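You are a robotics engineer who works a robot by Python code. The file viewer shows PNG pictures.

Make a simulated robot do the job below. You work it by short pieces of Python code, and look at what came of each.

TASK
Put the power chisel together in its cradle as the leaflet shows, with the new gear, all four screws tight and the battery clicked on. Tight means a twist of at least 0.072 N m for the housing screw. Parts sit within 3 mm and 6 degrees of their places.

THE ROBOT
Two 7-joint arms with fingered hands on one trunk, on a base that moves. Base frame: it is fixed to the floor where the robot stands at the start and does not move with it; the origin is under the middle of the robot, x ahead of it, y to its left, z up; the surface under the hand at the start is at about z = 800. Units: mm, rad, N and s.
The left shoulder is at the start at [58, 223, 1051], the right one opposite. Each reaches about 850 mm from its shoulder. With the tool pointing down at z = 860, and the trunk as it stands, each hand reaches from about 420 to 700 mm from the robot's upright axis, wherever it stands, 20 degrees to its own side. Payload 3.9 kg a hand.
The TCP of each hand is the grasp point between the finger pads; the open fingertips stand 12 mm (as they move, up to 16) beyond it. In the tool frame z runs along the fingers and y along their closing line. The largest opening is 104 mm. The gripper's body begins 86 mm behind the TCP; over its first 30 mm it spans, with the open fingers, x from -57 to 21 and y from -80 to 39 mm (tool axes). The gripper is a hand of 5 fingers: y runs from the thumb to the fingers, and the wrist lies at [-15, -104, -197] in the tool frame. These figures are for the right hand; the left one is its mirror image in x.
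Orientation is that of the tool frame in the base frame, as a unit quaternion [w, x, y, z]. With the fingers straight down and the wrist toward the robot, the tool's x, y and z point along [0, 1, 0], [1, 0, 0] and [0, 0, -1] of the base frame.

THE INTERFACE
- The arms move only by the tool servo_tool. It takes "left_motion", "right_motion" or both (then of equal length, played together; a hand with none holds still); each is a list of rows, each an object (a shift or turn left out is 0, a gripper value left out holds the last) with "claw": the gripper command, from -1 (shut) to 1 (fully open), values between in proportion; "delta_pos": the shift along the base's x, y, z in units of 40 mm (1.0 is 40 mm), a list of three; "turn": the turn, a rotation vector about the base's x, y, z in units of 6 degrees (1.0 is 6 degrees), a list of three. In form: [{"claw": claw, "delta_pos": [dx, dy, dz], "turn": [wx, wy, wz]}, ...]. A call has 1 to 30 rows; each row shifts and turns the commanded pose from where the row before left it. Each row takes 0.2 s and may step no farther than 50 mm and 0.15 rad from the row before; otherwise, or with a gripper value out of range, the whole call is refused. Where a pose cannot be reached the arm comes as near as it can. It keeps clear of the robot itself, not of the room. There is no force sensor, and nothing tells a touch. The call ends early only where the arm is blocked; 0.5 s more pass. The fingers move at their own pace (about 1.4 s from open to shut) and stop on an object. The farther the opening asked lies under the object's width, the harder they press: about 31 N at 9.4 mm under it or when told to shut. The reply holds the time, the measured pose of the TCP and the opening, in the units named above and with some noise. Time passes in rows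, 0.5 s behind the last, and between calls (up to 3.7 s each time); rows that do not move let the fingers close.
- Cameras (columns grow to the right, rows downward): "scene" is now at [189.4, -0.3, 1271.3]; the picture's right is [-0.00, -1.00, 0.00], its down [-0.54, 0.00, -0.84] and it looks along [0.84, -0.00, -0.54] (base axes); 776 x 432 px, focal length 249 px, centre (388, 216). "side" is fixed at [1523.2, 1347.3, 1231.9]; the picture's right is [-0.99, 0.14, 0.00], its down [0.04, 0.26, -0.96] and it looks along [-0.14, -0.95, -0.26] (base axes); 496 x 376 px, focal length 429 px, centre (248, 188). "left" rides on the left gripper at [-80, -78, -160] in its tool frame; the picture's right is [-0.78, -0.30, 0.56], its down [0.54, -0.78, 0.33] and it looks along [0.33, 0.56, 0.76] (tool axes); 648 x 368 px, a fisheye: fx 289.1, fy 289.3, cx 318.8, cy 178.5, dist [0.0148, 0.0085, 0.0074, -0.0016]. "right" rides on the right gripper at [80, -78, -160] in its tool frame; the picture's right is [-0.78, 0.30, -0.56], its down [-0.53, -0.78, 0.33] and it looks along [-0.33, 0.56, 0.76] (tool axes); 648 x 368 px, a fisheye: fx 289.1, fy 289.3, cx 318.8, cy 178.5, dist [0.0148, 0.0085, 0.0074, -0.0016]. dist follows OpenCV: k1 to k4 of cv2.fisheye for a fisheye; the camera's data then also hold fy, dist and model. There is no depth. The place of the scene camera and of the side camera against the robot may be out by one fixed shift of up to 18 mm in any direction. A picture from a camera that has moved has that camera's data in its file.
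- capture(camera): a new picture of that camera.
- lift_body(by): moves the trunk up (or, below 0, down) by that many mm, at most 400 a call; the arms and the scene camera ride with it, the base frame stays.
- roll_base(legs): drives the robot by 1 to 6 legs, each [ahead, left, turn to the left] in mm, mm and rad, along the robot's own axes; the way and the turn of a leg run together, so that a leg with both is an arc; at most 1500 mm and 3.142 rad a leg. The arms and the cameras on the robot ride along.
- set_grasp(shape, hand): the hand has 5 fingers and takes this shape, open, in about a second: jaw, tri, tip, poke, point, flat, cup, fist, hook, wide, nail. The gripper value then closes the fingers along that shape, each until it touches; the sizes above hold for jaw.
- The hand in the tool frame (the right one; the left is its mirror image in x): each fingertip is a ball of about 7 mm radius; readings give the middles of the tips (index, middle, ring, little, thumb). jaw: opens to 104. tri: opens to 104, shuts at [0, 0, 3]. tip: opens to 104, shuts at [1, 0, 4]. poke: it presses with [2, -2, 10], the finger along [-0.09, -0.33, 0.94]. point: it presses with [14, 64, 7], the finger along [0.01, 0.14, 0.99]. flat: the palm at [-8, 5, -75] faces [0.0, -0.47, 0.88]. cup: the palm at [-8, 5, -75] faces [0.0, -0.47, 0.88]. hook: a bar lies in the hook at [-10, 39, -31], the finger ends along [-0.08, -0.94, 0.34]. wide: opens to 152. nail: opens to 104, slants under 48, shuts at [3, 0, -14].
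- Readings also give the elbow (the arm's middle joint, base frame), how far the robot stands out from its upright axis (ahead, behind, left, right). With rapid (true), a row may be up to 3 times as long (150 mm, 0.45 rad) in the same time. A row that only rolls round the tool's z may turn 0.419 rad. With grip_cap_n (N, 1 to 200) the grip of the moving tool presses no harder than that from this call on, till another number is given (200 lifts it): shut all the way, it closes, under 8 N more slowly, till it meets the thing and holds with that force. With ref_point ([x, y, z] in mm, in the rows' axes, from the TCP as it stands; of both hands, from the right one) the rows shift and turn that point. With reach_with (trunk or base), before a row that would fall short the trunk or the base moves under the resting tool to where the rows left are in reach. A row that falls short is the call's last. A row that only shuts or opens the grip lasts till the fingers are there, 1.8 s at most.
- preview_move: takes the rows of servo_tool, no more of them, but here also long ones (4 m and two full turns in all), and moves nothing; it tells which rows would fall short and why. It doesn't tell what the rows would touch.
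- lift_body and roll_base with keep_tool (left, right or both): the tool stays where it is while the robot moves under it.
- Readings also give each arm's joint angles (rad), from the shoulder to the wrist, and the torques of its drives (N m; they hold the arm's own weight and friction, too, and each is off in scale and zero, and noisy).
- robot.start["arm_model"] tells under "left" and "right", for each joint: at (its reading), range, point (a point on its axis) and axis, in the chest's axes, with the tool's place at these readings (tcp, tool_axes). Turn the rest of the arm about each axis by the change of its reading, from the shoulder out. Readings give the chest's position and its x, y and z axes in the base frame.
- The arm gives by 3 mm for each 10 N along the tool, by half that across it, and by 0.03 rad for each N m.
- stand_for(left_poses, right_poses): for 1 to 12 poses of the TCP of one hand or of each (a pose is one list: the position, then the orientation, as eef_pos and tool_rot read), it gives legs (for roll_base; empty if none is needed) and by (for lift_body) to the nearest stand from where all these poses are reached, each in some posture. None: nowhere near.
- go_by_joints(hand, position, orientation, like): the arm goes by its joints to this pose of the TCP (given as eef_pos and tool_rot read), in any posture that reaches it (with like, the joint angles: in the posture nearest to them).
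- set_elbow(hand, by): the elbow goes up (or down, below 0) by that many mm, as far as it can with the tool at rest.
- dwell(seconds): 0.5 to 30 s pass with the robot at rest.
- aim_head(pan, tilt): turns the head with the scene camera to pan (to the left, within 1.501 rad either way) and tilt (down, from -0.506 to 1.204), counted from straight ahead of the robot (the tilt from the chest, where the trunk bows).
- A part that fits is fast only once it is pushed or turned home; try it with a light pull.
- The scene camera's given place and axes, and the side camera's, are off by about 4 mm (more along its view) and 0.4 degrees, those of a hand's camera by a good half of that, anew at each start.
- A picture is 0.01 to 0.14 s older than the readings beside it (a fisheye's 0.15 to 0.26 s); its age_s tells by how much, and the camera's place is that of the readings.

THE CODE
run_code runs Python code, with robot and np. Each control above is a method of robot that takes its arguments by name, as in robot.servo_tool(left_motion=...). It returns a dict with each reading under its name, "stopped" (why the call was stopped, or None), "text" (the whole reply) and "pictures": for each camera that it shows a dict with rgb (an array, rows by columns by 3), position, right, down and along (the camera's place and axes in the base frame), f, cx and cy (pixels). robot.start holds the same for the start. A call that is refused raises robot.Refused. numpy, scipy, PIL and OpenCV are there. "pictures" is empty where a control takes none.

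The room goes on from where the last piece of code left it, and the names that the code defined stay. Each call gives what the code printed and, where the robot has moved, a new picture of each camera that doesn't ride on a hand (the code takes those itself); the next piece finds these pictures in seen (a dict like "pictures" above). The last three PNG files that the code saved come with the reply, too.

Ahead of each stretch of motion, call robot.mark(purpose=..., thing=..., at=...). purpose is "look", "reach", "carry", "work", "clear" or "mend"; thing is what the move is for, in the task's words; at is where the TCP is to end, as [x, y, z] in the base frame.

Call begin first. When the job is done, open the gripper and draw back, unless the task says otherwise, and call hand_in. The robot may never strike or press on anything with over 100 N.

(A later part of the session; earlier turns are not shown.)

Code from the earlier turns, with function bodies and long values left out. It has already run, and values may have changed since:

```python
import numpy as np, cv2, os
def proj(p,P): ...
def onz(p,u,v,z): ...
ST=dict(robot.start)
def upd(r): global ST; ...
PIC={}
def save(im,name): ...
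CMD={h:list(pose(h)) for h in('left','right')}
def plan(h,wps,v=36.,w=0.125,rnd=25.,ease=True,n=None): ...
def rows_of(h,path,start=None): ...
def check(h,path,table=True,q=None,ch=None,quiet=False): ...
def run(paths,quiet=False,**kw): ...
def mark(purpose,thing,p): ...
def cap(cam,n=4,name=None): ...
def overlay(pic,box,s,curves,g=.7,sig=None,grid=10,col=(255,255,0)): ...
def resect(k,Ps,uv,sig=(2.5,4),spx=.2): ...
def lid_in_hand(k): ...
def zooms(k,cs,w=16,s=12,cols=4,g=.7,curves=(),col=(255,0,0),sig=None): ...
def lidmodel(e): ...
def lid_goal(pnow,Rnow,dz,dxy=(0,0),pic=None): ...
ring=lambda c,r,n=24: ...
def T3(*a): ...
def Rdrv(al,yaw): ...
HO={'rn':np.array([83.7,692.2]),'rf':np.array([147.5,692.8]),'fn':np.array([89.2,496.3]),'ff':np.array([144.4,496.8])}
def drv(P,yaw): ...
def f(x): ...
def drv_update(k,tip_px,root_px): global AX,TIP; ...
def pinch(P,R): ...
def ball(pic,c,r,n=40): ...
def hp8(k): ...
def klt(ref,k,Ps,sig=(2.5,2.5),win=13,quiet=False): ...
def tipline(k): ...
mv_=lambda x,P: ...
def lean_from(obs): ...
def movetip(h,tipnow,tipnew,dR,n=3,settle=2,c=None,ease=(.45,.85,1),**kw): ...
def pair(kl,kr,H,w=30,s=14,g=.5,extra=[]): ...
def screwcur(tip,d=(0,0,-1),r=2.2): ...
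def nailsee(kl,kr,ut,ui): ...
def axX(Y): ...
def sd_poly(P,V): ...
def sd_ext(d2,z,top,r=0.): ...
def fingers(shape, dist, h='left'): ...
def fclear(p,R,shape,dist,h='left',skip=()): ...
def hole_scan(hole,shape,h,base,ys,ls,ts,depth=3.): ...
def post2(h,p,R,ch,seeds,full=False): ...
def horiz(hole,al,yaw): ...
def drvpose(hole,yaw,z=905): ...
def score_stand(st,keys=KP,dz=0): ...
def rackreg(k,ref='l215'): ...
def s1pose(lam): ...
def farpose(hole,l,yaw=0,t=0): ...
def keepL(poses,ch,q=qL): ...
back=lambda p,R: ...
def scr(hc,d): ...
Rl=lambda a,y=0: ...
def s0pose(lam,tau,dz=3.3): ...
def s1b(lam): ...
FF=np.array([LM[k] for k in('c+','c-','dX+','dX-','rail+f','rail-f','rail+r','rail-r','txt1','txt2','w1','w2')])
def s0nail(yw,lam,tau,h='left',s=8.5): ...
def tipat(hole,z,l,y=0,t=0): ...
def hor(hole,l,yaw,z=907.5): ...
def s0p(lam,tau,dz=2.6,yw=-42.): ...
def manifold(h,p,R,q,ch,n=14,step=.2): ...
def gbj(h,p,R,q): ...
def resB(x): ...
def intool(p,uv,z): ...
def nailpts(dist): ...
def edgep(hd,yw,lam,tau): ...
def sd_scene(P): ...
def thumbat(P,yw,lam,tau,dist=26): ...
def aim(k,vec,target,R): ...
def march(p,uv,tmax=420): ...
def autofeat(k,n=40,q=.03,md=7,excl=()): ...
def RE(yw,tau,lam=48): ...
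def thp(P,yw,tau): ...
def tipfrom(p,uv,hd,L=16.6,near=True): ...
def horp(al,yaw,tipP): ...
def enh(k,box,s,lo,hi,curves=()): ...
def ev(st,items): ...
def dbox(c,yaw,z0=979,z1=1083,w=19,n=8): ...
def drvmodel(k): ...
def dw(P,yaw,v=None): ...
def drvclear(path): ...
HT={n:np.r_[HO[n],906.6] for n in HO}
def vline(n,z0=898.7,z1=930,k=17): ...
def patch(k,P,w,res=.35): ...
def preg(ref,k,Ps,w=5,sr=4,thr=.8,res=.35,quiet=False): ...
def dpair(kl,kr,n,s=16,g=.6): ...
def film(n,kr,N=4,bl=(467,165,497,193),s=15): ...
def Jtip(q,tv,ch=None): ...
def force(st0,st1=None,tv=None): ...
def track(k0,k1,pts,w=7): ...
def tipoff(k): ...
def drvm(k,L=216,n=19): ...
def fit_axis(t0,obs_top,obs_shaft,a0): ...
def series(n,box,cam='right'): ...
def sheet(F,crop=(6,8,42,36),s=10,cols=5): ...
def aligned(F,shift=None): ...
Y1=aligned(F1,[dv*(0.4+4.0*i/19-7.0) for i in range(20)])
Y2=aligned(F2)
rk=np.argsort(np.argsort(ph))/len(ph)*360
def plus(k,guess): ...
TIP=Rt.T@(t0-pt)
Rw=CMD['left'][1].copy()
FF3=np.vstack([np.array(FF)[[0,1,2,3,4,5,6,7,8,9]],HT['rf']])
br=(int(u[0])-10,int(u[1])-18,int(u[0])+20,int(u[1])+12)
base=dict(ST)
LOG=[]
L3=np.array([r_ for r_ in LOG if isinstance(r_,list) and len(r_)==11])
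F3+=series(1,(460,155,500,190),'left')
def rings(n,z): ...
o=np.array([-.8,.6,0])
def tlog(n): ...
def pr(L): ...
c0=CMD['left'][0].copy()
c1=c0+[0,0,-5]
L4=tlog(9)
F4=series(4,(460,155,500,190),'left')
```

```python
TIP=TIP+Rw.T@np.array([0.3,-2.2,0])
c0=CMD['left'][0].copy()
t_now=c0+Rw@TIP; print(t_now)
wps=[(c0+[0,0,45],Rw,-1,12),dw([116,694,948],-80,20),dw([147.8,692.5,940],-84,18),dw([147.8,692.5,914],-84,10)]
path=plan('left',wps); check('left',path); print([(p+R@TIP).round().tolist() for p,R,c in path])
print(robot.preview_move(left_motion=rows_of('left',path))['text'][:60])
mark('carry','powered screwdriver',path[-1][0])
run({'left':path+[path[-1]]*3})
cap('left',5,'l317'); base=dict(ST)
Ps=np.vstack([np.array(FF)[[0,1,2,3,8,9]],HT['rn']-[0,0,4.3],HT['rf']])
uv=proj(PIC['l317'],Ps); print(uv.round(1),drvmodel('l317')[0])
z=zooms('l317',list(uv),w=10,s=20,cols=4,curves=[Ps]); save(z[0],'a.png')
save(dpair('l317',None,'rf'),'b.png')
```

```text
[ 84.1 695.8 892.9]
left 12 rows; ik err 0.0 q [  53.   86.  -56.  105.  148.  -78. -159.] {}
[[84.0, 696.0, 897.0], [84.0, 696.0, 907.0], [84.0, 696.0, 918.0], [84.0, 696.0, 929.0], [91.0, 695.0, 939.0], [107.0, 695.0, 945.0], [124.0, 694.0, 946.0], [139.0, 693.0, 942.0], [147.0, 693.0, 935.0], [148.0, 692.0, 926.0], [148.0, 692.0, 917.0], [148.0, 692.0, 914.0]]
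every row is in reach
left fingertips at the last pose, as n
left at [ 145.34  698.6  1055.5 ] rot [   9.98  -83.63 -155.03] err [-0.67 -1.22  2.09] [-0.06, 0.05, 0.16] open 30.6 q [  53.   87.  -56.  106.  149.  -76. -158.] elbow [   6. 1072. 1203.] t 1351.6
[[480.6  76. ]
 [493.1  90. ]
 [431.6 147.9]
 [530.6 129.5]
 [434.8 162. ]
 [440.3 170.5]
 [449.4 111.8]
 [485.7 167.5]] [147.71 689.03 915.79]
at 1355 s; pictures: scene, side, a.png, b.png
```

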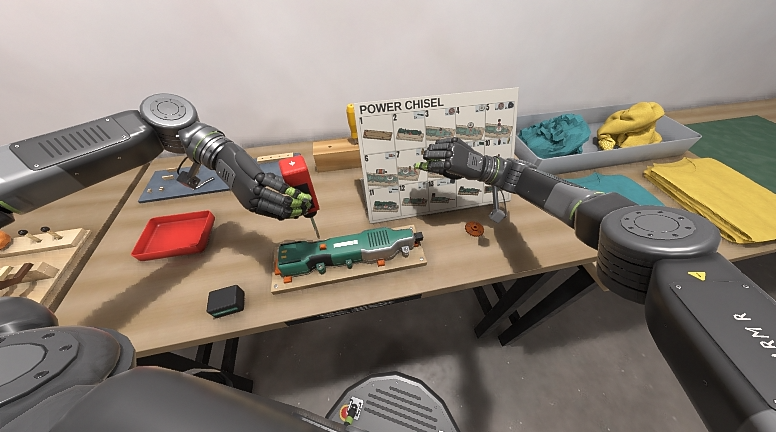

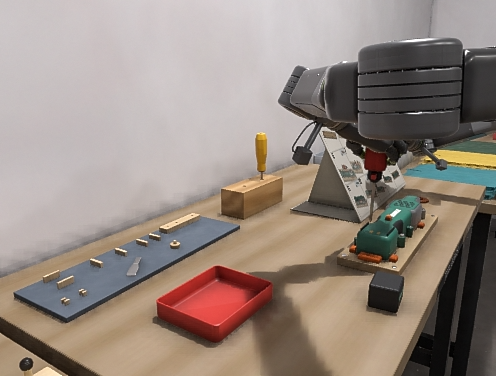

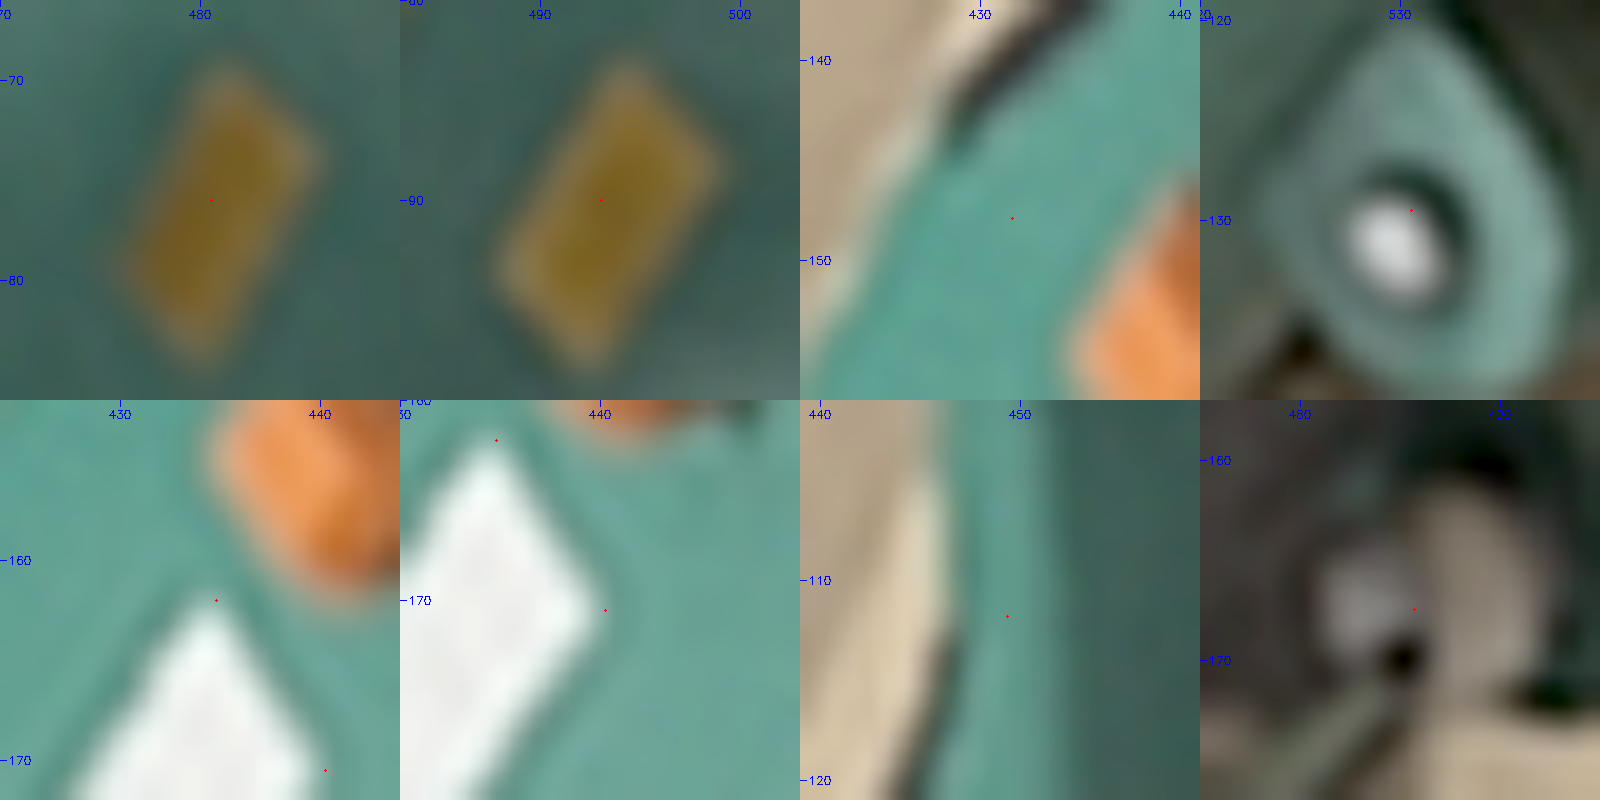

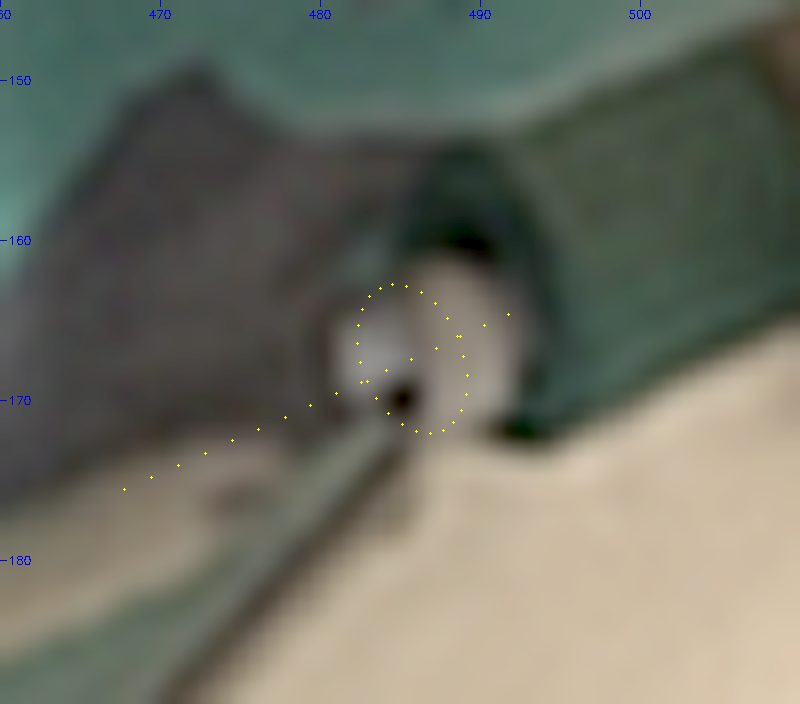

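```python
resect('l317',Ps[[0,1,3,4,5]],[(480.8,76.7),(493.4,90.6),(530.3,131.0),(434.6,161.6),(440.2,170.4)],spx=.4)
hd=onz(PIC['l317'],485.0,167.5,906.6); t0=drvmodel('l317')[0]; t1=onz(PIC['l317'],477.8,174.2,t0[2]); print(hd,t0,t1)
cap('scene',6,'s33')
u=proj(PIC['s33'],HT['rf'][None])[0]
A=overlay(PIC['s33'],(int(u[0])-25,int(u[1])-28,int(u[0])+25,int(u[1])+16),16,[np.array(FF),HT['rf'][None],drvmodel('l317')],g=.7)
B=enh('l317',(455,150,505,194),16,20,160,[drvmodel('l317'),vline('rf',898.6,918.6,11)])
save(np.hstack([A,B]),'a.png')
print(track('l311','l317',[(378,193),(373,209),(348,192),(372,236),(364,256)]))
```

```text
resect [-0.5  0.9  0.3  0.7  1.7  5.1] [[0.0, -0.0], [-0.1, 0.2], [0.1, -0.8], [0.1, 0.3], [-0.1, 0.0]]
[147.07 692.4  906.6 ] [147.88 689.75 916.06] [149.23 690.33 916.06]
[(-0.4, 1.6, 0.97), (-0.4, 1.7, 0.99), (-0.6, 1.7, 0.91), (-0.4, 1.4, 0.99), (-0.4, 0.9, 0.98)]
at 1359 s; pictures: a.png
```

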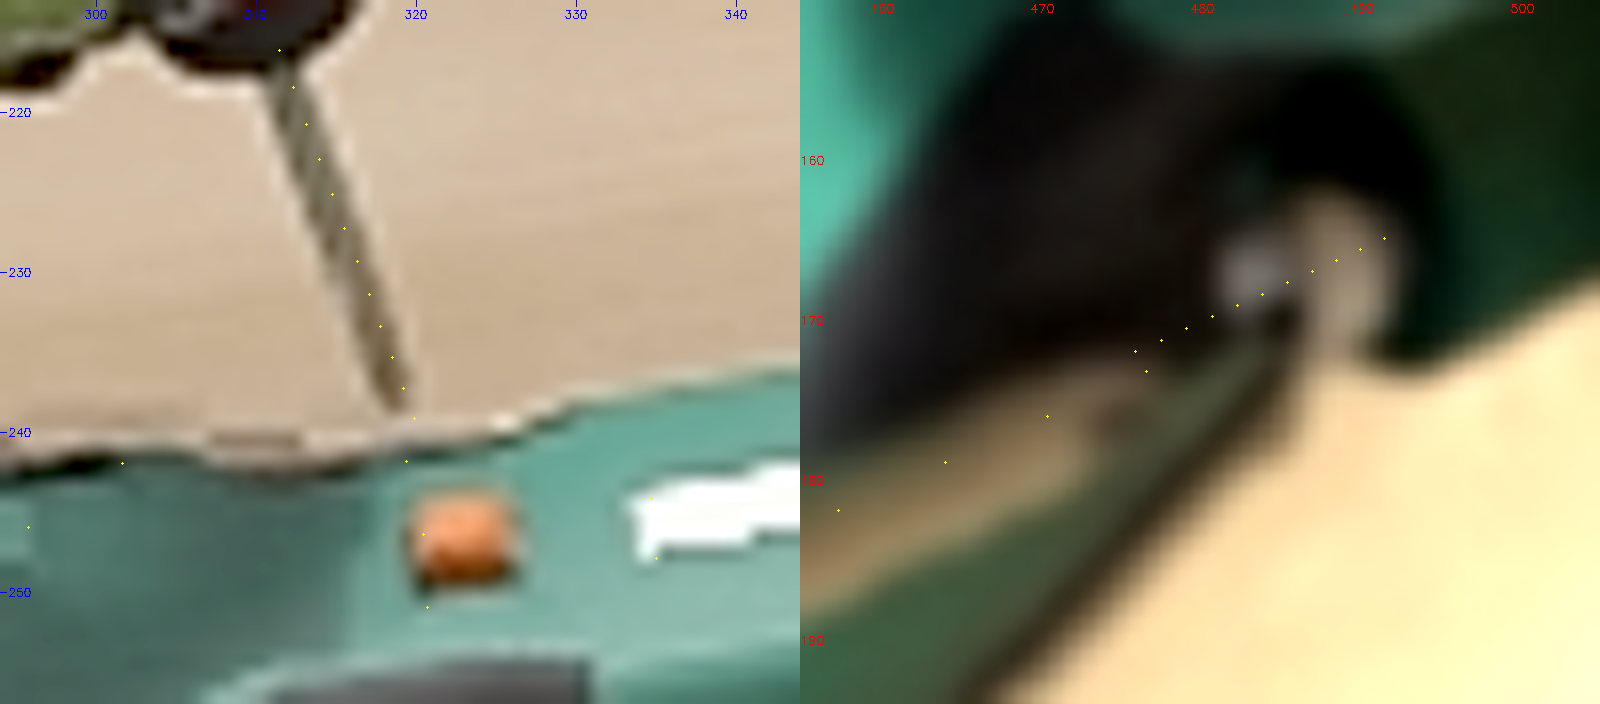

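```python
Rw=CMD['left'][1].copy(); c0=CMD['left'][0].copy(); c1=c0+[-2.3,2.9,-8.3]
pth=[(c0+(c1-c0)*np.array([a,a,b]),Rw,-1) for a,b in((.5,.15),(1,.45),(1,.75),(1,.95),(1,1),(1,1))]
mark('work','housing screw',c1+[0,0,-13])
run({'left':pth})
cap('left',3,'l318'); klt('l317','l318',FF3)
print(drvmodel('l318')[0],force(base)[0],ST['left_joint torques'],base['left_joint torques'])
save(np.hstack([enh('l318',(455,150,505,194),16,10,160,[ring(hd,4.15,24)]),overlay(PIC['l318'],(455,150,505,194),16,[],g=.6)]),'a.png')
```

```text
left at [ 142.56  702.42 1046.5 ] rot [   9.98  -83.63 -155.03] err [-1.15 -0.29  1.39] [-0.06, 0.05, 0.16] open 31.0 q [  52.   88.  -57.  107.  149.  -76. -160.] elbow [   3. 1075. 1204.] t 1361.0
klt l318 9 of 11 med 0.12 [-0.7  1.2 -0.5  0.4 -0.   8.6] sd [0.54 0.38 0.59]
[145.06 692.69 907.8 ] [-0.2 -0.3  1.4] [7.51, 7.19, 7.18, -0.01, 1.34, 0.03, -0.04] [8.41, 7.46, 7.37, 0.58, 1.65, 0.1, -0.08]
at 1363 s; pictures: scene, side, a.png
```

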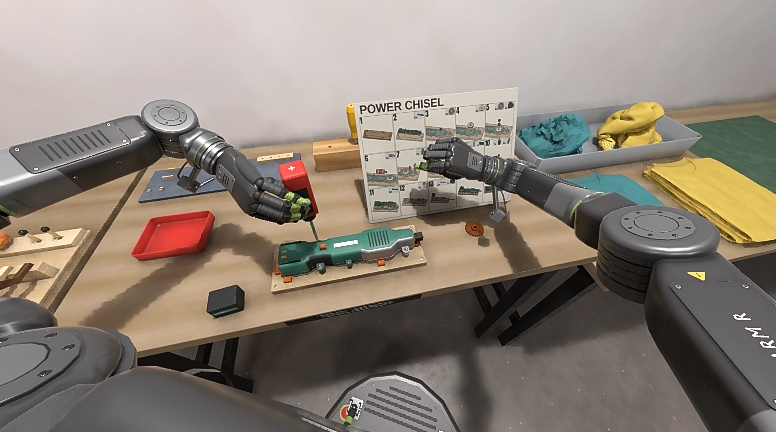

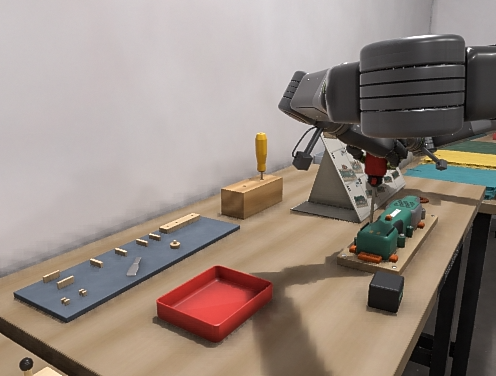

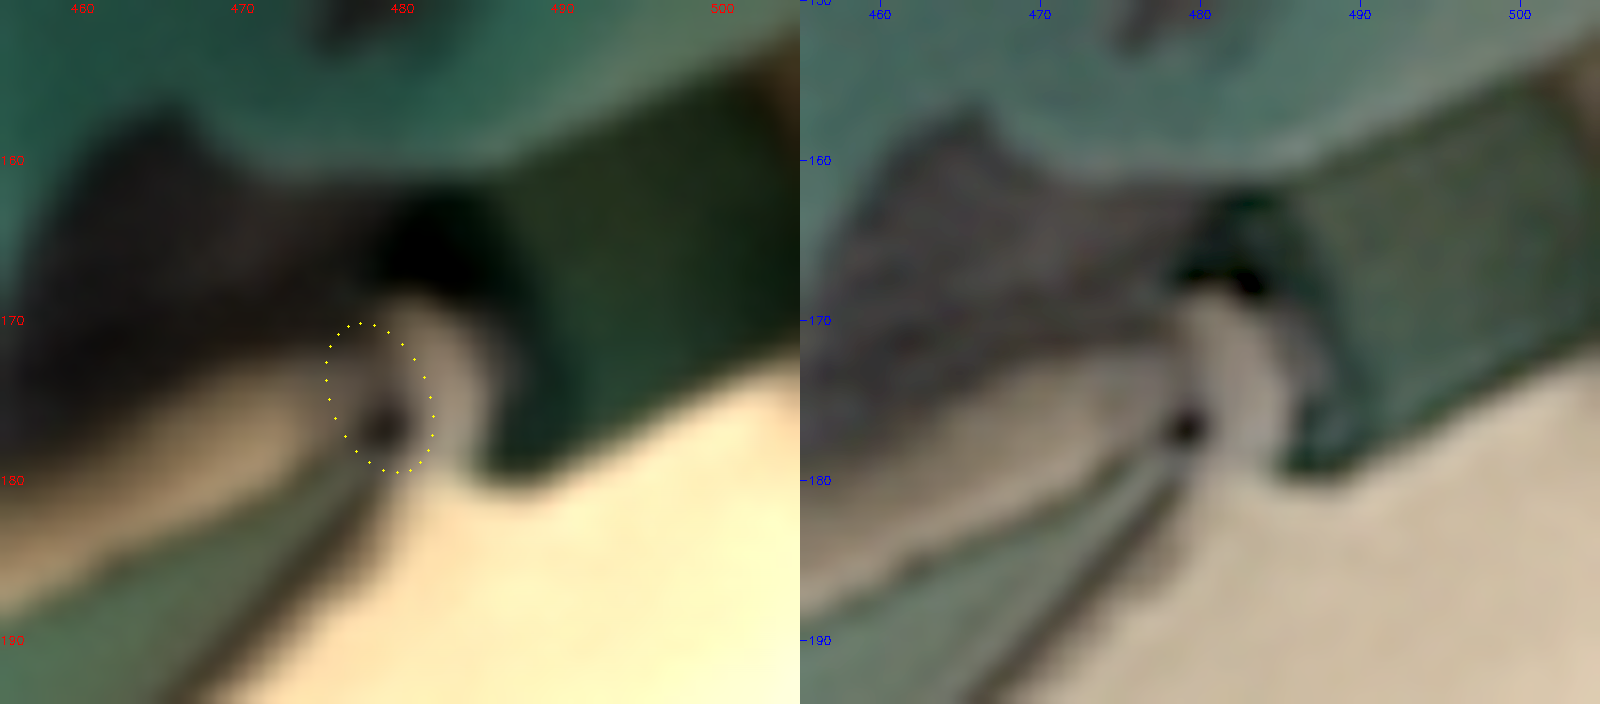

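```python
c0=CMD['left'][0].copy(); c1=c0+[0.3,0,-11]
run({'left':[(c0+(c1-c0)*a,Rw,-1) for a in(.1,.25,.45,.65,.85,1,1)]})
L5=[];F5=[]
for i in range(8):
    L5.append(tlog(4)); F5+=series(1,(460,155,500,190),'left')
L5=np.vstack(L5); J5=Jtip(np.array(ST['left_joint angles']),TIP); print(np.array2string(J5,precision=3,suppress_small=True))
k6=-J5[6,0]/J5[5,0]; cmb=k6*J5[5]+J5[6]; print(k6,cmb)
c=-(k6*(L5[:,6]-base['left_joint torques'][5])+(L5[:,7]-base['left_joint torques'][6])); Mz=(c-cmb[2]*L5[:,10]-cmb[1]*L5[:,9])/cmb[5]
print(np.array2string(np.c_[L5,Mz],precision=2,suppress_small=True,max_line_width=160))
save(sheet(F5,crop=(0,0,40,35),s=11,cols=4),'a.png')
```

```text
left at [ 142.59  702.98 1043.  ] rot [  10.17  -84.38 -154.51] err [-1.42  0.27  8.89] [-0.65, -0.05, 0.28] open 31.6 q [  51.   88.  -57.  106.  149.  -76. -162.] elbow [   0. 1074. 1206.] t 1366.8
[[ 0.277 -0.152  0.339 -0.482 -0.876  0.002]
 [ 0.182  0.428  0.039  0.563 -0.309  0.766]
 [ 0.275 -0.152  0.337 -0.511 -0.859  0.03 ]
 [-0.391 -0.18   0.043 -0.129  0.043 -0.991]
 [-0.173 -0.189  0.173 -0.674  0.729  0.119]
 [ 0.258 -0.138  0.017 -0.268 -0.392  0.88 ]
 [-0.111  0.095 -0.031  0.492  0.729  0.475]]
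0.43018203773623986 [ 0.    0.04 -0.02  0.38  0.56  0.85]
[[1367.6     2.93    6.76    2.68   -0.04   -0.9    -0.01    0.36   -0.3     0.5    15.1    -0.07]
 [1368.5     4.78    7.26    4.54    0.69    0.25   -0.12    0.24    0.5     0.2     8.9    -0.03]
 [1369.3     4.65    6.96    4.27   -0.22   -0.19   -0.35    0.17   -0.     -0.6     9.8     0.23]
 [1370.2     4.12    7.47    3.99    0.61   -0.16   -0.22    0.23    0.3    -0.     10.6     0.09]
 [1371.6     3.84    7.77    3.11    0.26   -0.77   -0.31    0.31   -0.1    -0.9    12.6     0.13]
 [1372.4     4.11    7.94    3.68    0.05   -0.46   -0.16    0.22   -0.4    -0.7    11.1     0.11]
 [1373.3     4.56    7.6     3.96   -0.05   -0.33   -0.11    0.21   -0.4    -0.6    10.4     0.07]
 [1374.2     4.94    7.33    4.3    -0.16   -0.34   -0.04    0.15   -0.7    -0.5    10.1     0.1 ]
 [1375.6     5.13    7.33    4.89   -0.29    0.03   -0.03    0.14   -0.5    -0.5     8.3     0.05]
 [1376.4     5.02    7.17    4.73   -0.08    0.06   -0.11    0.13   -0.2    -0.3     8.7     0.11]
 [1377.3     4.89    7.08    4.83   -0.1     0.01   -0.18    0.14   -0.2    -0.4     8.7     0.14]
 [1378.2     4.9     7.23    4.81   -0.05    0.05   -0.24    0.15   -0.1    -0.6     8.5     0.16]
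 [1379.5     3.88    7.68    3.26    0.56   -0.78   -0.15    0.24   -0.3    -0.3    13.      0.12]
 [1380.4     4.19    7.76    3.94    0.34   -0.24   -0.15    0.26    0.     -0.5    10.5     0.03]
 [1381.3     4.7     7.87    4.05   -0.22   -0.37    0.07    0.17   -0.9    -0.6    10.3     0.03]
 [1382.1     4.72    7.49    4.24   -0.45   -0.47    0.02    0.13   -1.     -0.7    10.4     0.11]
 [1383.5     4.59    7.32    4.79    0.18   -0.04   -0.16    0.14   -0.1    -0.3     9.1     0.13]
 [1384.4     4.97    7.27    4.75    0.09   -0.12   -0.09    0.16   -0.4    -0.4     9.1     0.08]
 [1385.2     4.95    7.38    4.8     0.23   -0.07   -0.12    0.17   -0.2    -0.5     8.9     0.08]
 [1386.1     4.54    7.98    4.47    0.38   -0.13   -0.2     0.14   -0.1    -0.6     9.3     0.17]
 [1387.5     4.44    7.09    3.8    -0.1    -0.36   -0.1     0.2    -0.3    -0.1    11.1     0.08]
 [1388.4     4.51    7.05    4.16   -0.25   -0.38   -0.13    0.16   -0.5    -0.4    10.7     0.14]
 [1389.2     4.49    7.27    4.1    -0.18   -0.36   -0.09    0.14   -0.5    -0.3    10.7     0.14]
 [1390.1     4.87    7.25    4.85    0.43    0.21   -0.12    0.15    0.2     0.1     8.5     0.07]
 [1391.5     4.59    8.13    4.39    0.67   -0.02   -0.25    0.17    0.2    -0.6     9.      0.15]
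 [1392.3     4.5     8.08    4.21    1.     -0.08   -0.41    0.1     0.5    -0.4     9.5     0.32]
 [1393.2     4.05    7.92    3.96    0.87   -0.55   -0.33    0.17    0.     -0.6    11.3     0.26]
 [1394.1     5.23    7.92    5.1     0.9     0.32   -0.21    0.16    0.4    -0.4     7.3     0.09]
 [1395.5     5.36    7.51    5.12    0.45    0.36   -0.2     0.19    0.3    -0.5     7.1     0.05]
 [1396.3     5.12    7.48    5.05    0.2     0.29   -0.15    0.12    0.     -0.3     7.6     0.11]
 [1397.2     5.3     7.42    4.84   -0.1     0.02   -0.08    0.09   -0.5    -0.5     8.3     0.14]
 [1398.1     5.77    7.67    5.45    0.24    0.29   -0.04    0.14   -0.3    -0.7     6.6     0.02]]
at 1399 s; pictures: scene, side, a.png
```

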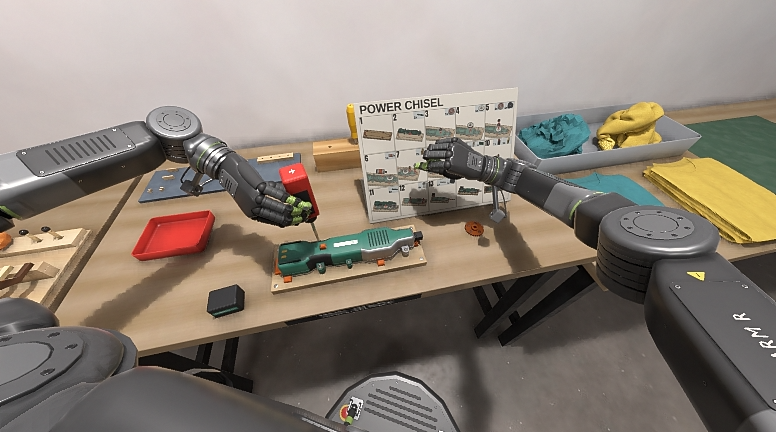

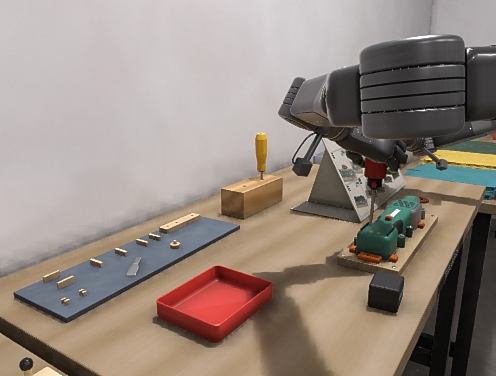

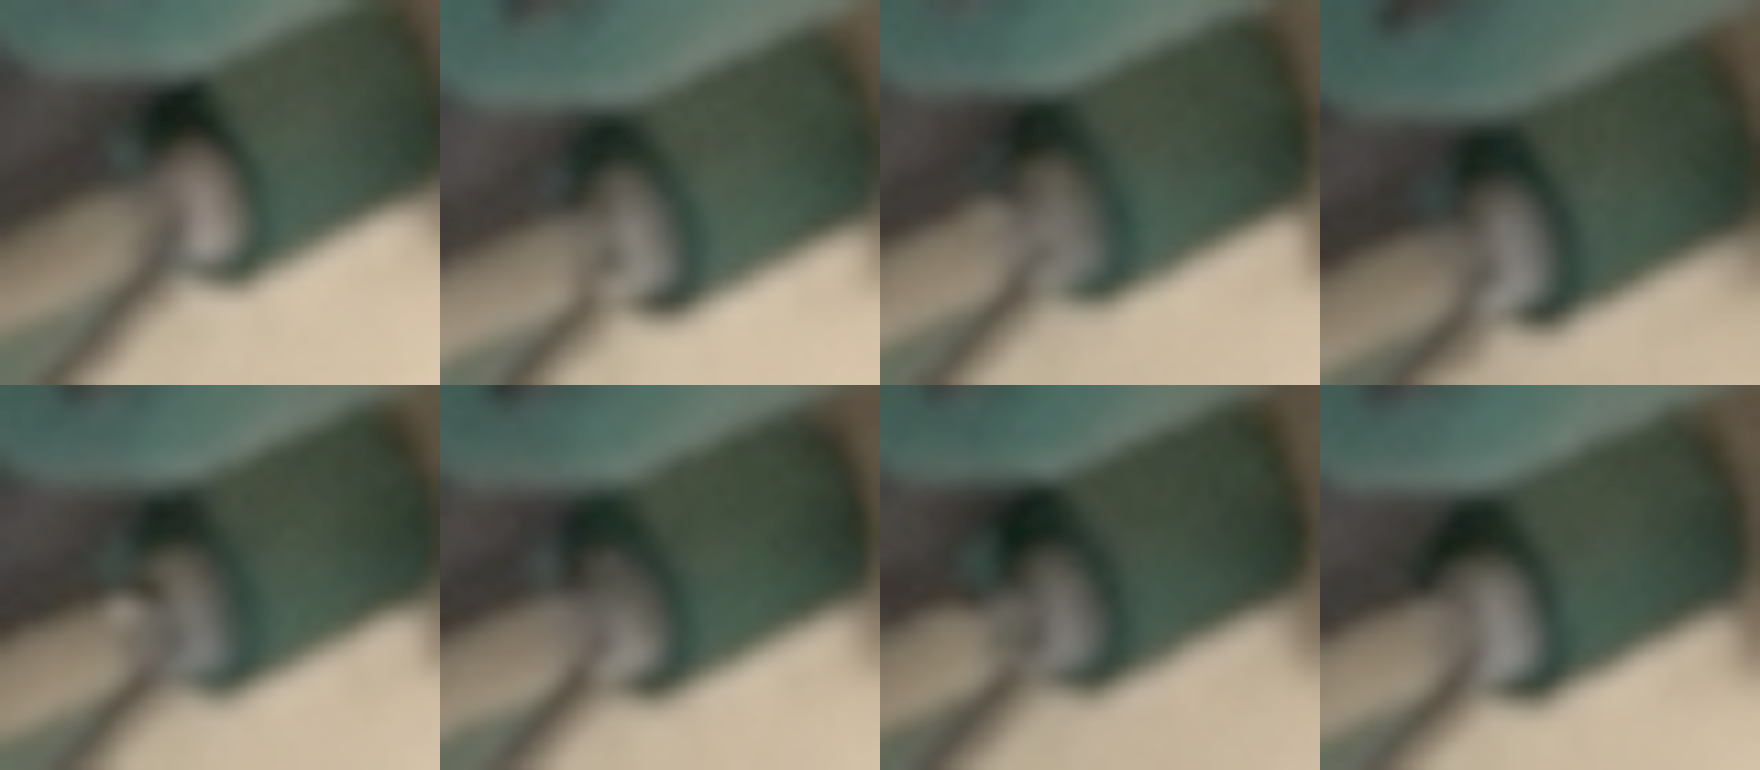

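```python
def mz(L,b=None):
    b=np.array((b or base)['left_joint torques']); c=-(k6*(L[:,6]-b[5])+(L[:,7]-b[6])); return (c-cmb[2]*L[:,10]-cmb[1]*L[:,9])/cmb[5]
def spin(F):
    X=np.array(F).astype(np.float32)[:,15:26,11:20].mean(3); X/=X.mean((1,2),keepdims=True); return round(float(X.std(0).mean())*100,1)
def step(dz,n,nf=3):
    c0=CMD['left'][0].copy(); c1=c0+[0,0,dz]
    run({'left':[(c0+(c1-c0)*a,Rw,-1) for a in(.33,.67,1)]},quiet=True)
    L=tlog(n); F=series(nf,(460,155,500,190),'left'); m=mz(L)
    print(dz,'F',L[:,8:].mean(0).round(1),'Mz %.3f +- %.3f'%(m.mean(),m.std()/np.sqrt(n)),m.round(2),'spin',spin(F)); return L,F
mark('work','housing screw',CMD['left'][0]+[0,0,-5])
S1=step(-5.5,9)
mark('clear','housing screw',CMD['left'][0]+[0,0,25])
S2=step(6,9); S3=step(3,7); S4=step(2.5,6); S5=step(8,6)
save(sheet(S1[1]+S2[1]+S3[1]+S4[1]+S5[1],crop=(4,8,30,32),s=12,cols=6),'a.png')
```

```text
-5.5 F [-0.6 -0.3 14.8] Mz 0.113 +- 0.016 [0.07 0.08 0.12 0.2  0.1  0.03 0.11 0.17 0.14] spin 8.0
6 F [ 0.3 -0.4 -0.7] Mz 0.039 +- 0.007 [0.05 0.05 0.04 0.04 0.03 0.02 0.03 0.02 0.09] spin 2.4
3 F [ 0.  -0.6 -0.5] Mz 0.017 +- 0.008 [-0.    0.01  0.02  0.05  0.04 -0.02  0.03] spin 1.6
2.5 F [-0.1 -0.6 -0.6] Mz 0.019 +- 0.013 [-0.05  0.04  0.04  0.03  0.02  0.04] spin 4.3
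8 F [-0.1 -0.5 -0.4] Mz 0.018 +- 0.007 [ 0.    0.03  0.    0.03  0.04 -0.  ] spin 1.9
at 1445 s; pictures: scene, side, a.png
```

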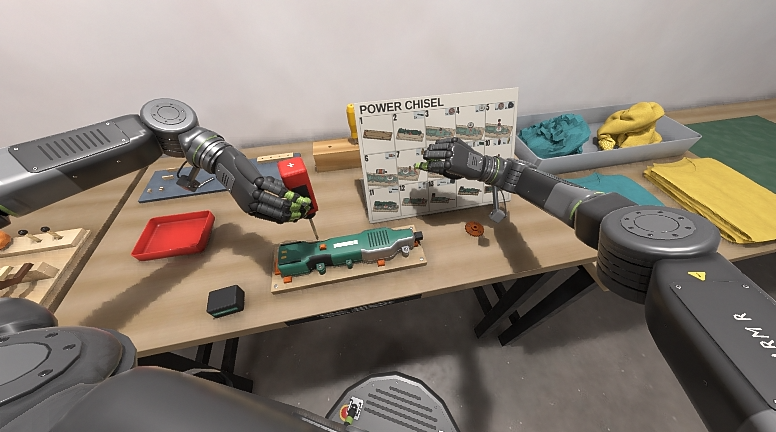

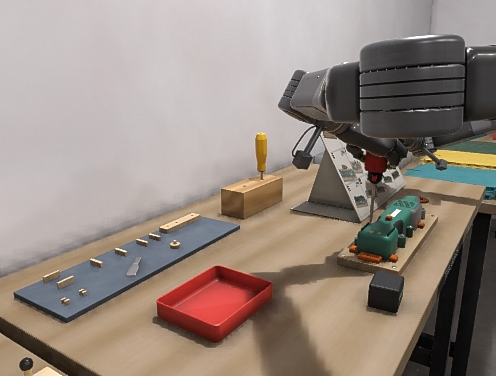

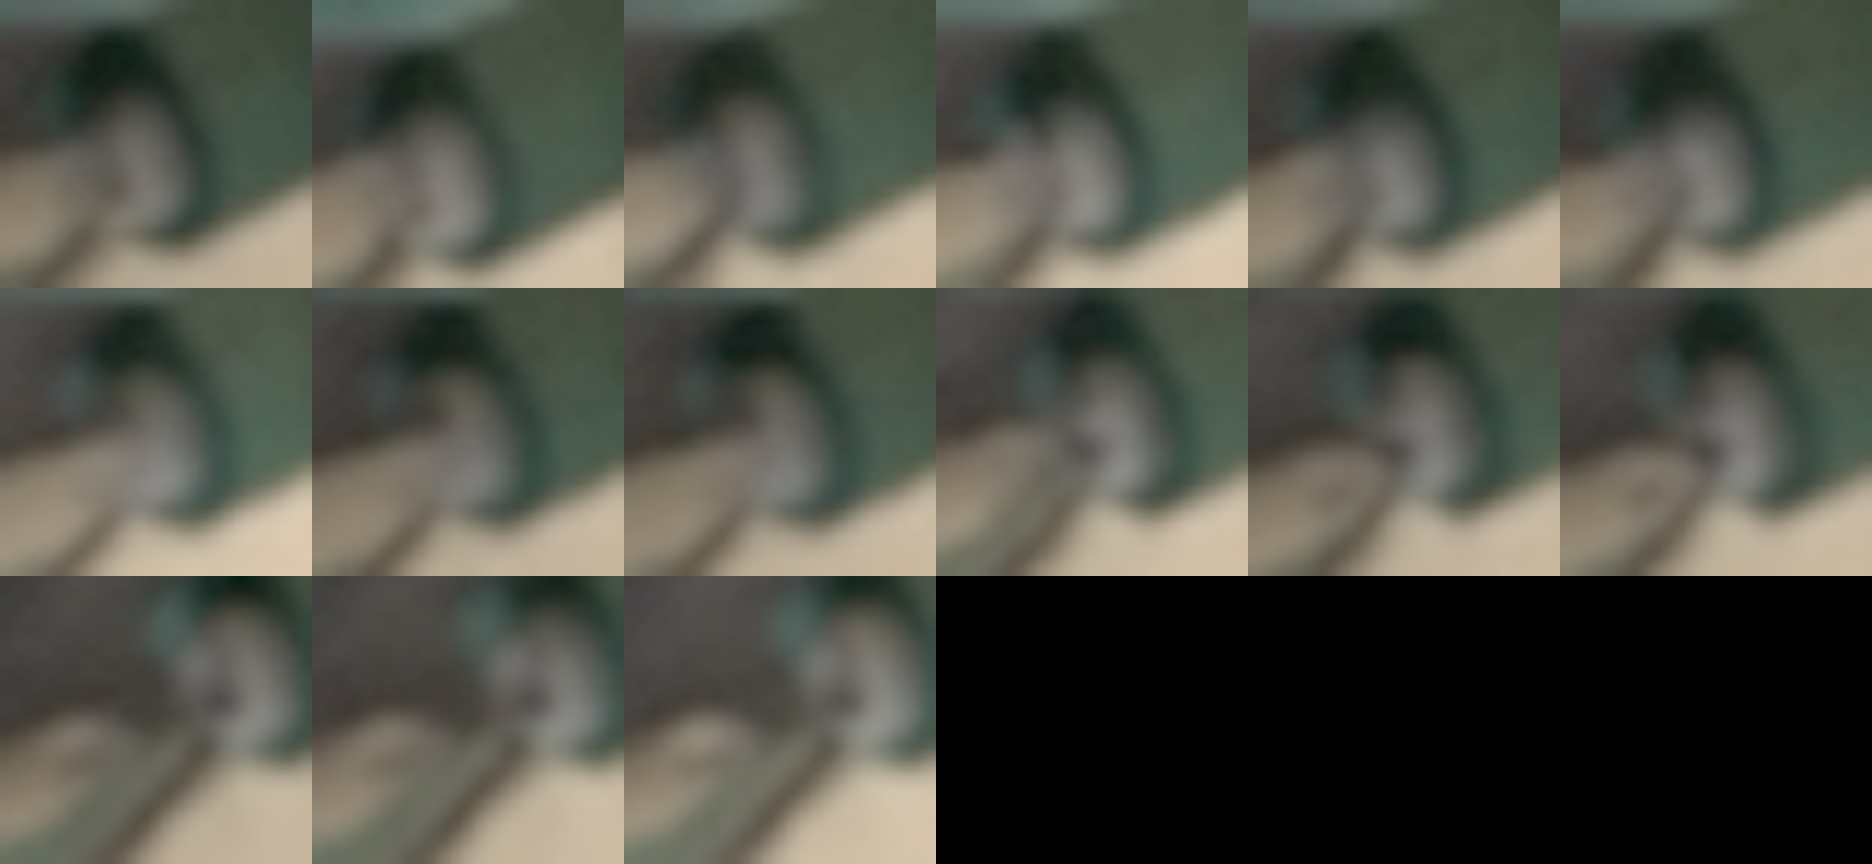

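```python
def reg(Y,ref,mask):
    out=[]
    for y in Y:
        M=np.eye(2,3,dtype=np.float32)
        try: _,M=cv2.findTransformECC(ref.mean(2),y.mean(2).astype(np.float32),M,cv2.MOTION_TRANSLATION,(3,50,1e-4),mask,1)
        except Exception as e: pass
        out.append(cv2.warpAffine(y,M,(y.shape[1],y.shape[0]),flags=cv2.INTER_CUBIC|cv2.WARP_INVERSE_MAP,borderMode=cv2.BORDER_REPLICATE))
    return np.array(out)
m2=np.zeros(Y2.shape[1:3],np.uint8); m2[5:22,2:22]=1
Y2r=reg(Y2,Y2.mean(0),m2)
def harm(Y,ph,n=2):
    A=np.c_[np.ones(len(ph))]
    for k in range(1,n+1): A=np.c_[A,np.cos(k*ph),np.sin(k*ph)]
    c=np.linalg.lstsq(A,Y.reshape(len(Y),-1),rcond=None)[0]
    g=np.linspace(0,2*np.pi,6,endpoint=False); B=np.c_[np.ones(6)]
    for k in range(1,n+1): B=np.c_[B,np.cos(k*g),np.sin(k*g)]
    return (B@c).reshape((6,)+Y.shape[1:])
H1=harm(Y1,np.radians(rk[:20])); H2=harm(Y2r,np.radians(rk[20:]))
def up(a,gain=None):
    a=a[17:36,8:28]
    a=np.clip((a-30)*2.6,0,255) if gain is None else np.clip(128+a*gain,0,255)
    return cv2.resize(a.astype(np.uint8),None,fx=15,fy=15,interpolation=cv2.INTER_CUBIC)
save(np.vstack([np.hstack([up(x) for x in H1]),np.hstack([up(x-H1.mean(0),7) for x in H1]),np.hstack([up(x) for x in H2]),np.hstack([up(x-H2.mean(0),7) for x in H2])]),'a.png')
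```

```text
at 1445 s; pictures: a.png
```

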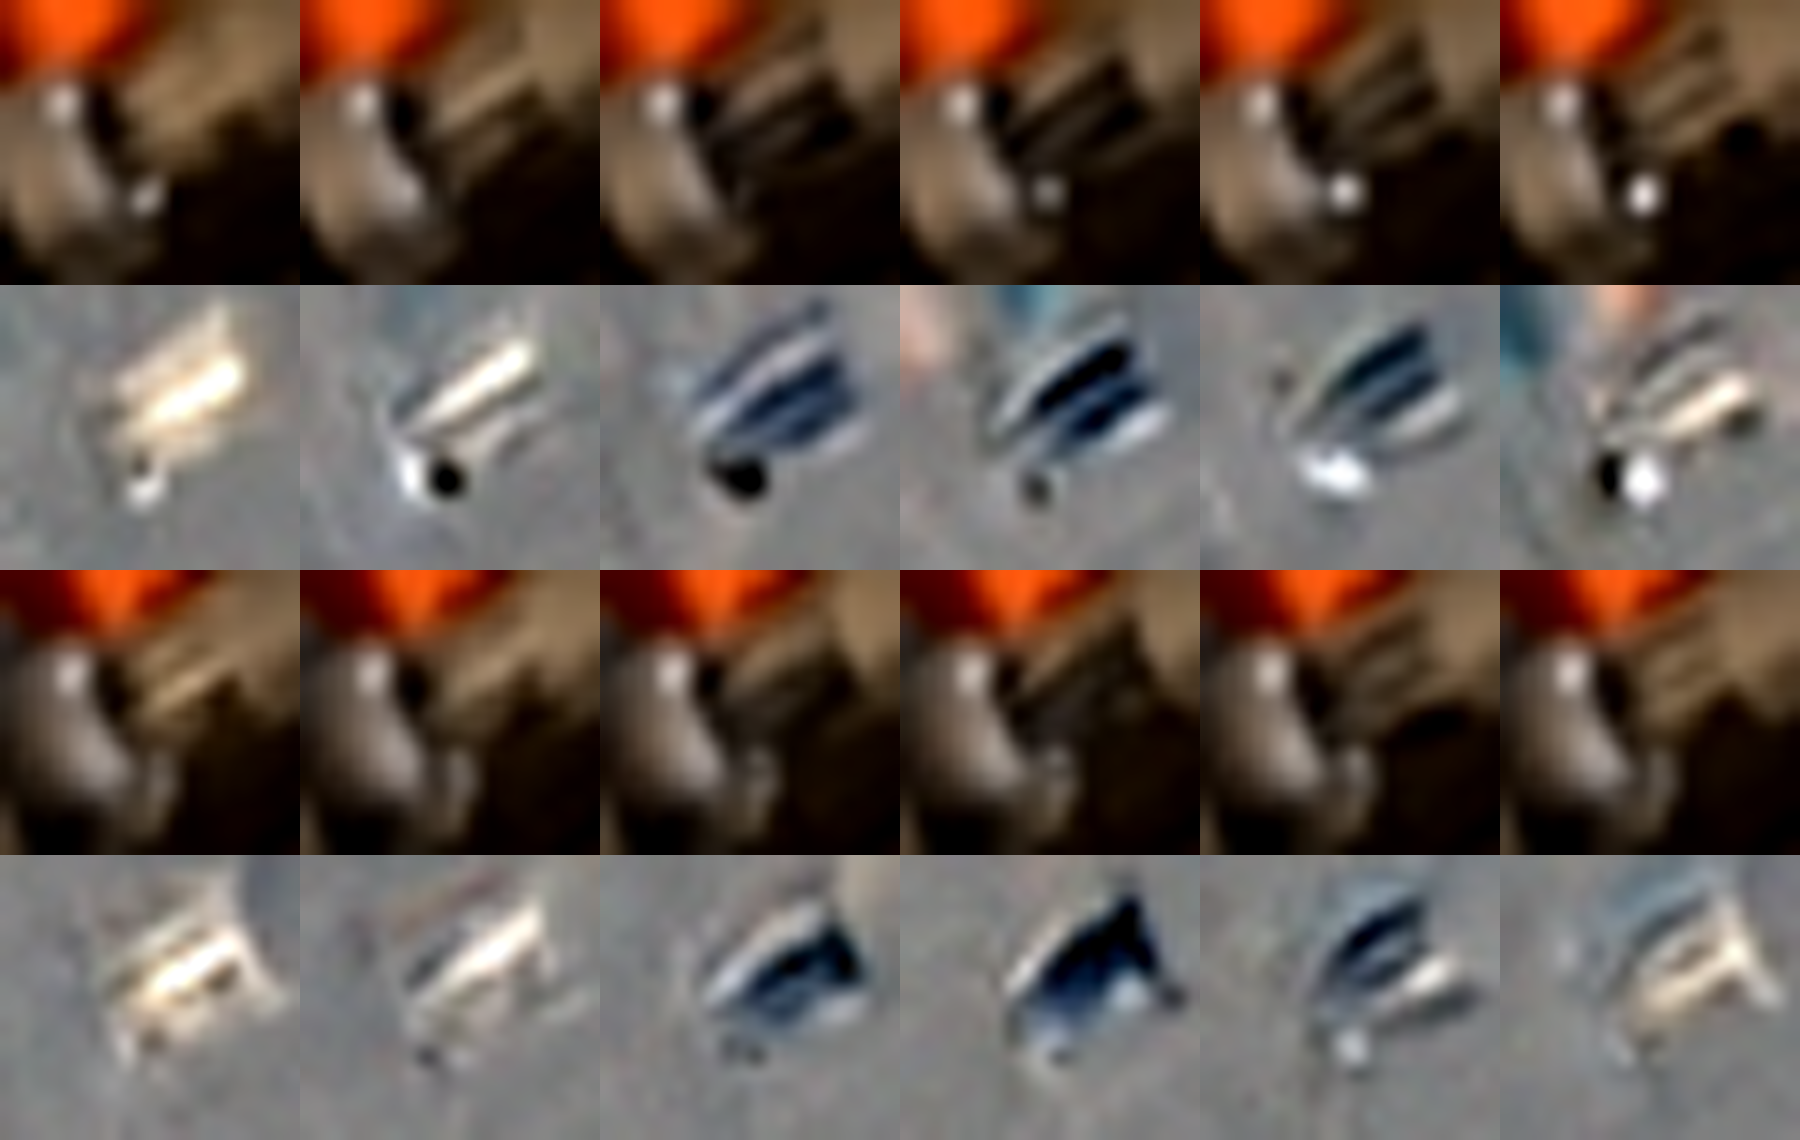

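```python
cap('left',5,'l319'); klt('l318','l319',FF3); base=dict(ST)
hd2=np.r_[hd[:2],902.3]
print(drvmodel('l319')[0],track('l317','l319',[(378,193),(373,209),(348,192),(372,236),(364,256)]),ST['left_fingertips'])
save(np.hstack([enh('l319',(455,150,505,194),16,10,160,[ring(hd2,4.15,24),np.linspace(hd2,hd2+[0,0,30],16)]),overlay(PIC['l319'],(300,170,410,267),7,[],g=.6)[:704][np.r_[0:679,np.full(25,678)]]]),'a.png')
```

```text
klt l319 10 of 11 med 0.1 [ 0.8  1.  -0.4 -2.6  0.2  4.3] sd [0.57 0.47 0.67]
[146.24 692.66 909.41] [(-6.2, 3.4, 0.93), (-6.5, 3.4, 1.0), (-6.3, 2.7, 0.93), (-6.3, 3.6, 0.99), (-4.3, 2.6, 0.94)] [[-5.3, 25.4, 3.9], [11.2, 24.0, 3.7], [28.5, 22.7, -0.5], [42.8, 40.7, -12.1], [0.7, -26.1, 3.4]]
at 1450 s; pictures: a.png
```

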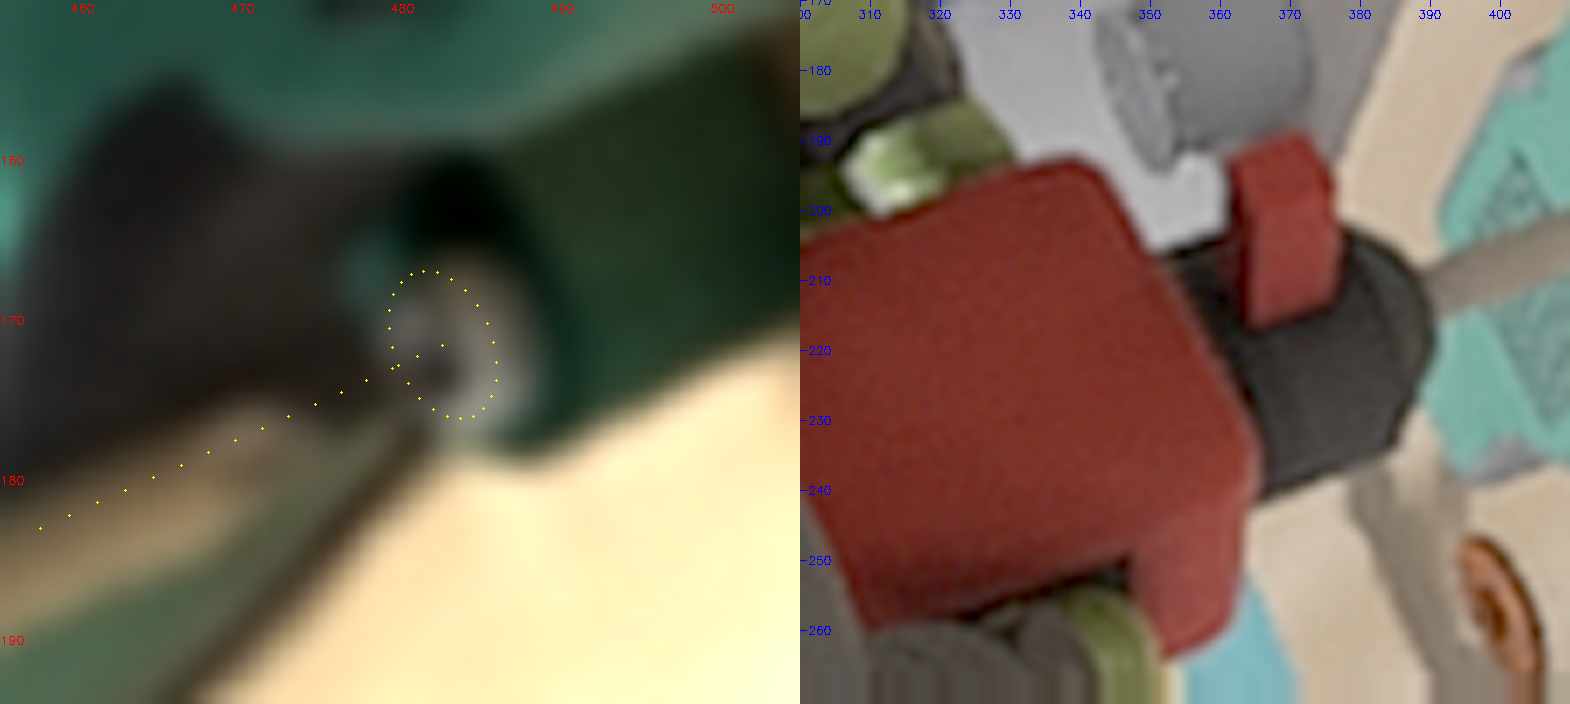

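```python
c0=CMD['left'][0].copy(); c1=c0+[-1.8,0.3,-11]; c2=c1+[0,0,-8]
pth=[(c0+(c1-c0)*np.array([a,a,b]),Rw,-1) for a,b in((.6,.2),(1,.5),(1,.8),(1,1))]+[(c1+(c2-c1)*a,Rw,-1) for a in(.2,.45,.7,1)]
mark('work','housing screw',c2+[0,0,-10])
run({'left':pth}); print(force(base)[0])
Fa=series(2,(455,150,500,195),'left')
f=force(base)[0][2]; dz=np.clip((30-f)/1.6,0,16); c3=c2+[0,0,-dz]
run({'left':[(c2+(c3-c2)*a,Rw,-1) for a in(.25,.5,.75,1)]}); print(dz,force(base)[0])
Fb=series(10,(455,150,500,195),'left'); L6=tlog(4); print(L6[:,8:].round(1),mz(L6).round(2))
cap('left',1,'l320'); print(track('l319','l320',[(368,197),(368,212),(340,197),(362,238),(352,260)]))
save(sheet(Fa+Fb,crop=(2,10,34,38),s=13,cols=4),'a.png')
```

```text
left at [ 139.61  702.85 1034.1 ] rot [  10.32  -84.12 -154.63] err [-2.6  -0.16  4.99] [-0.47, -0.13, 0.34] open 30.7 q [  50.   88.  -58.  107.  149.  -75. -163.] elbow [  -4. 1077. 1203.] t 1452.1
[-1.1 -0.5 11.3]
left at [ 138.56  701.63 1031.5 ] rot [  10.12  -85.02 -154.11] err [-3.65 -1.38 14.08] [-1.14, -0.03, 0.29] open 31.6 q [  49.   88.  -58.  106.  149.  -74. -164.] elbow [   1. 1074. 1204.] t 1454.8
11.687499999999998 [-2.1  1.  27.3]
[[-1.8 -0.1 21. ]
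 [-1.6 -0.6 20.3]
 [-1.4 -0.6 19.5]
 [-1.3  0.1 19.4]] [-0.08 -0.09 -0.1  -0.12]
[(2.6, 4.2, 0.5), (3.6, -4.8, 0.66), (-8.7, 9.2, 0.77), (-4.7, 0.4, 0.83), (-10.3, -0.2, 0.69)]
at 1464 s; pictures: scene, side, a.png
```

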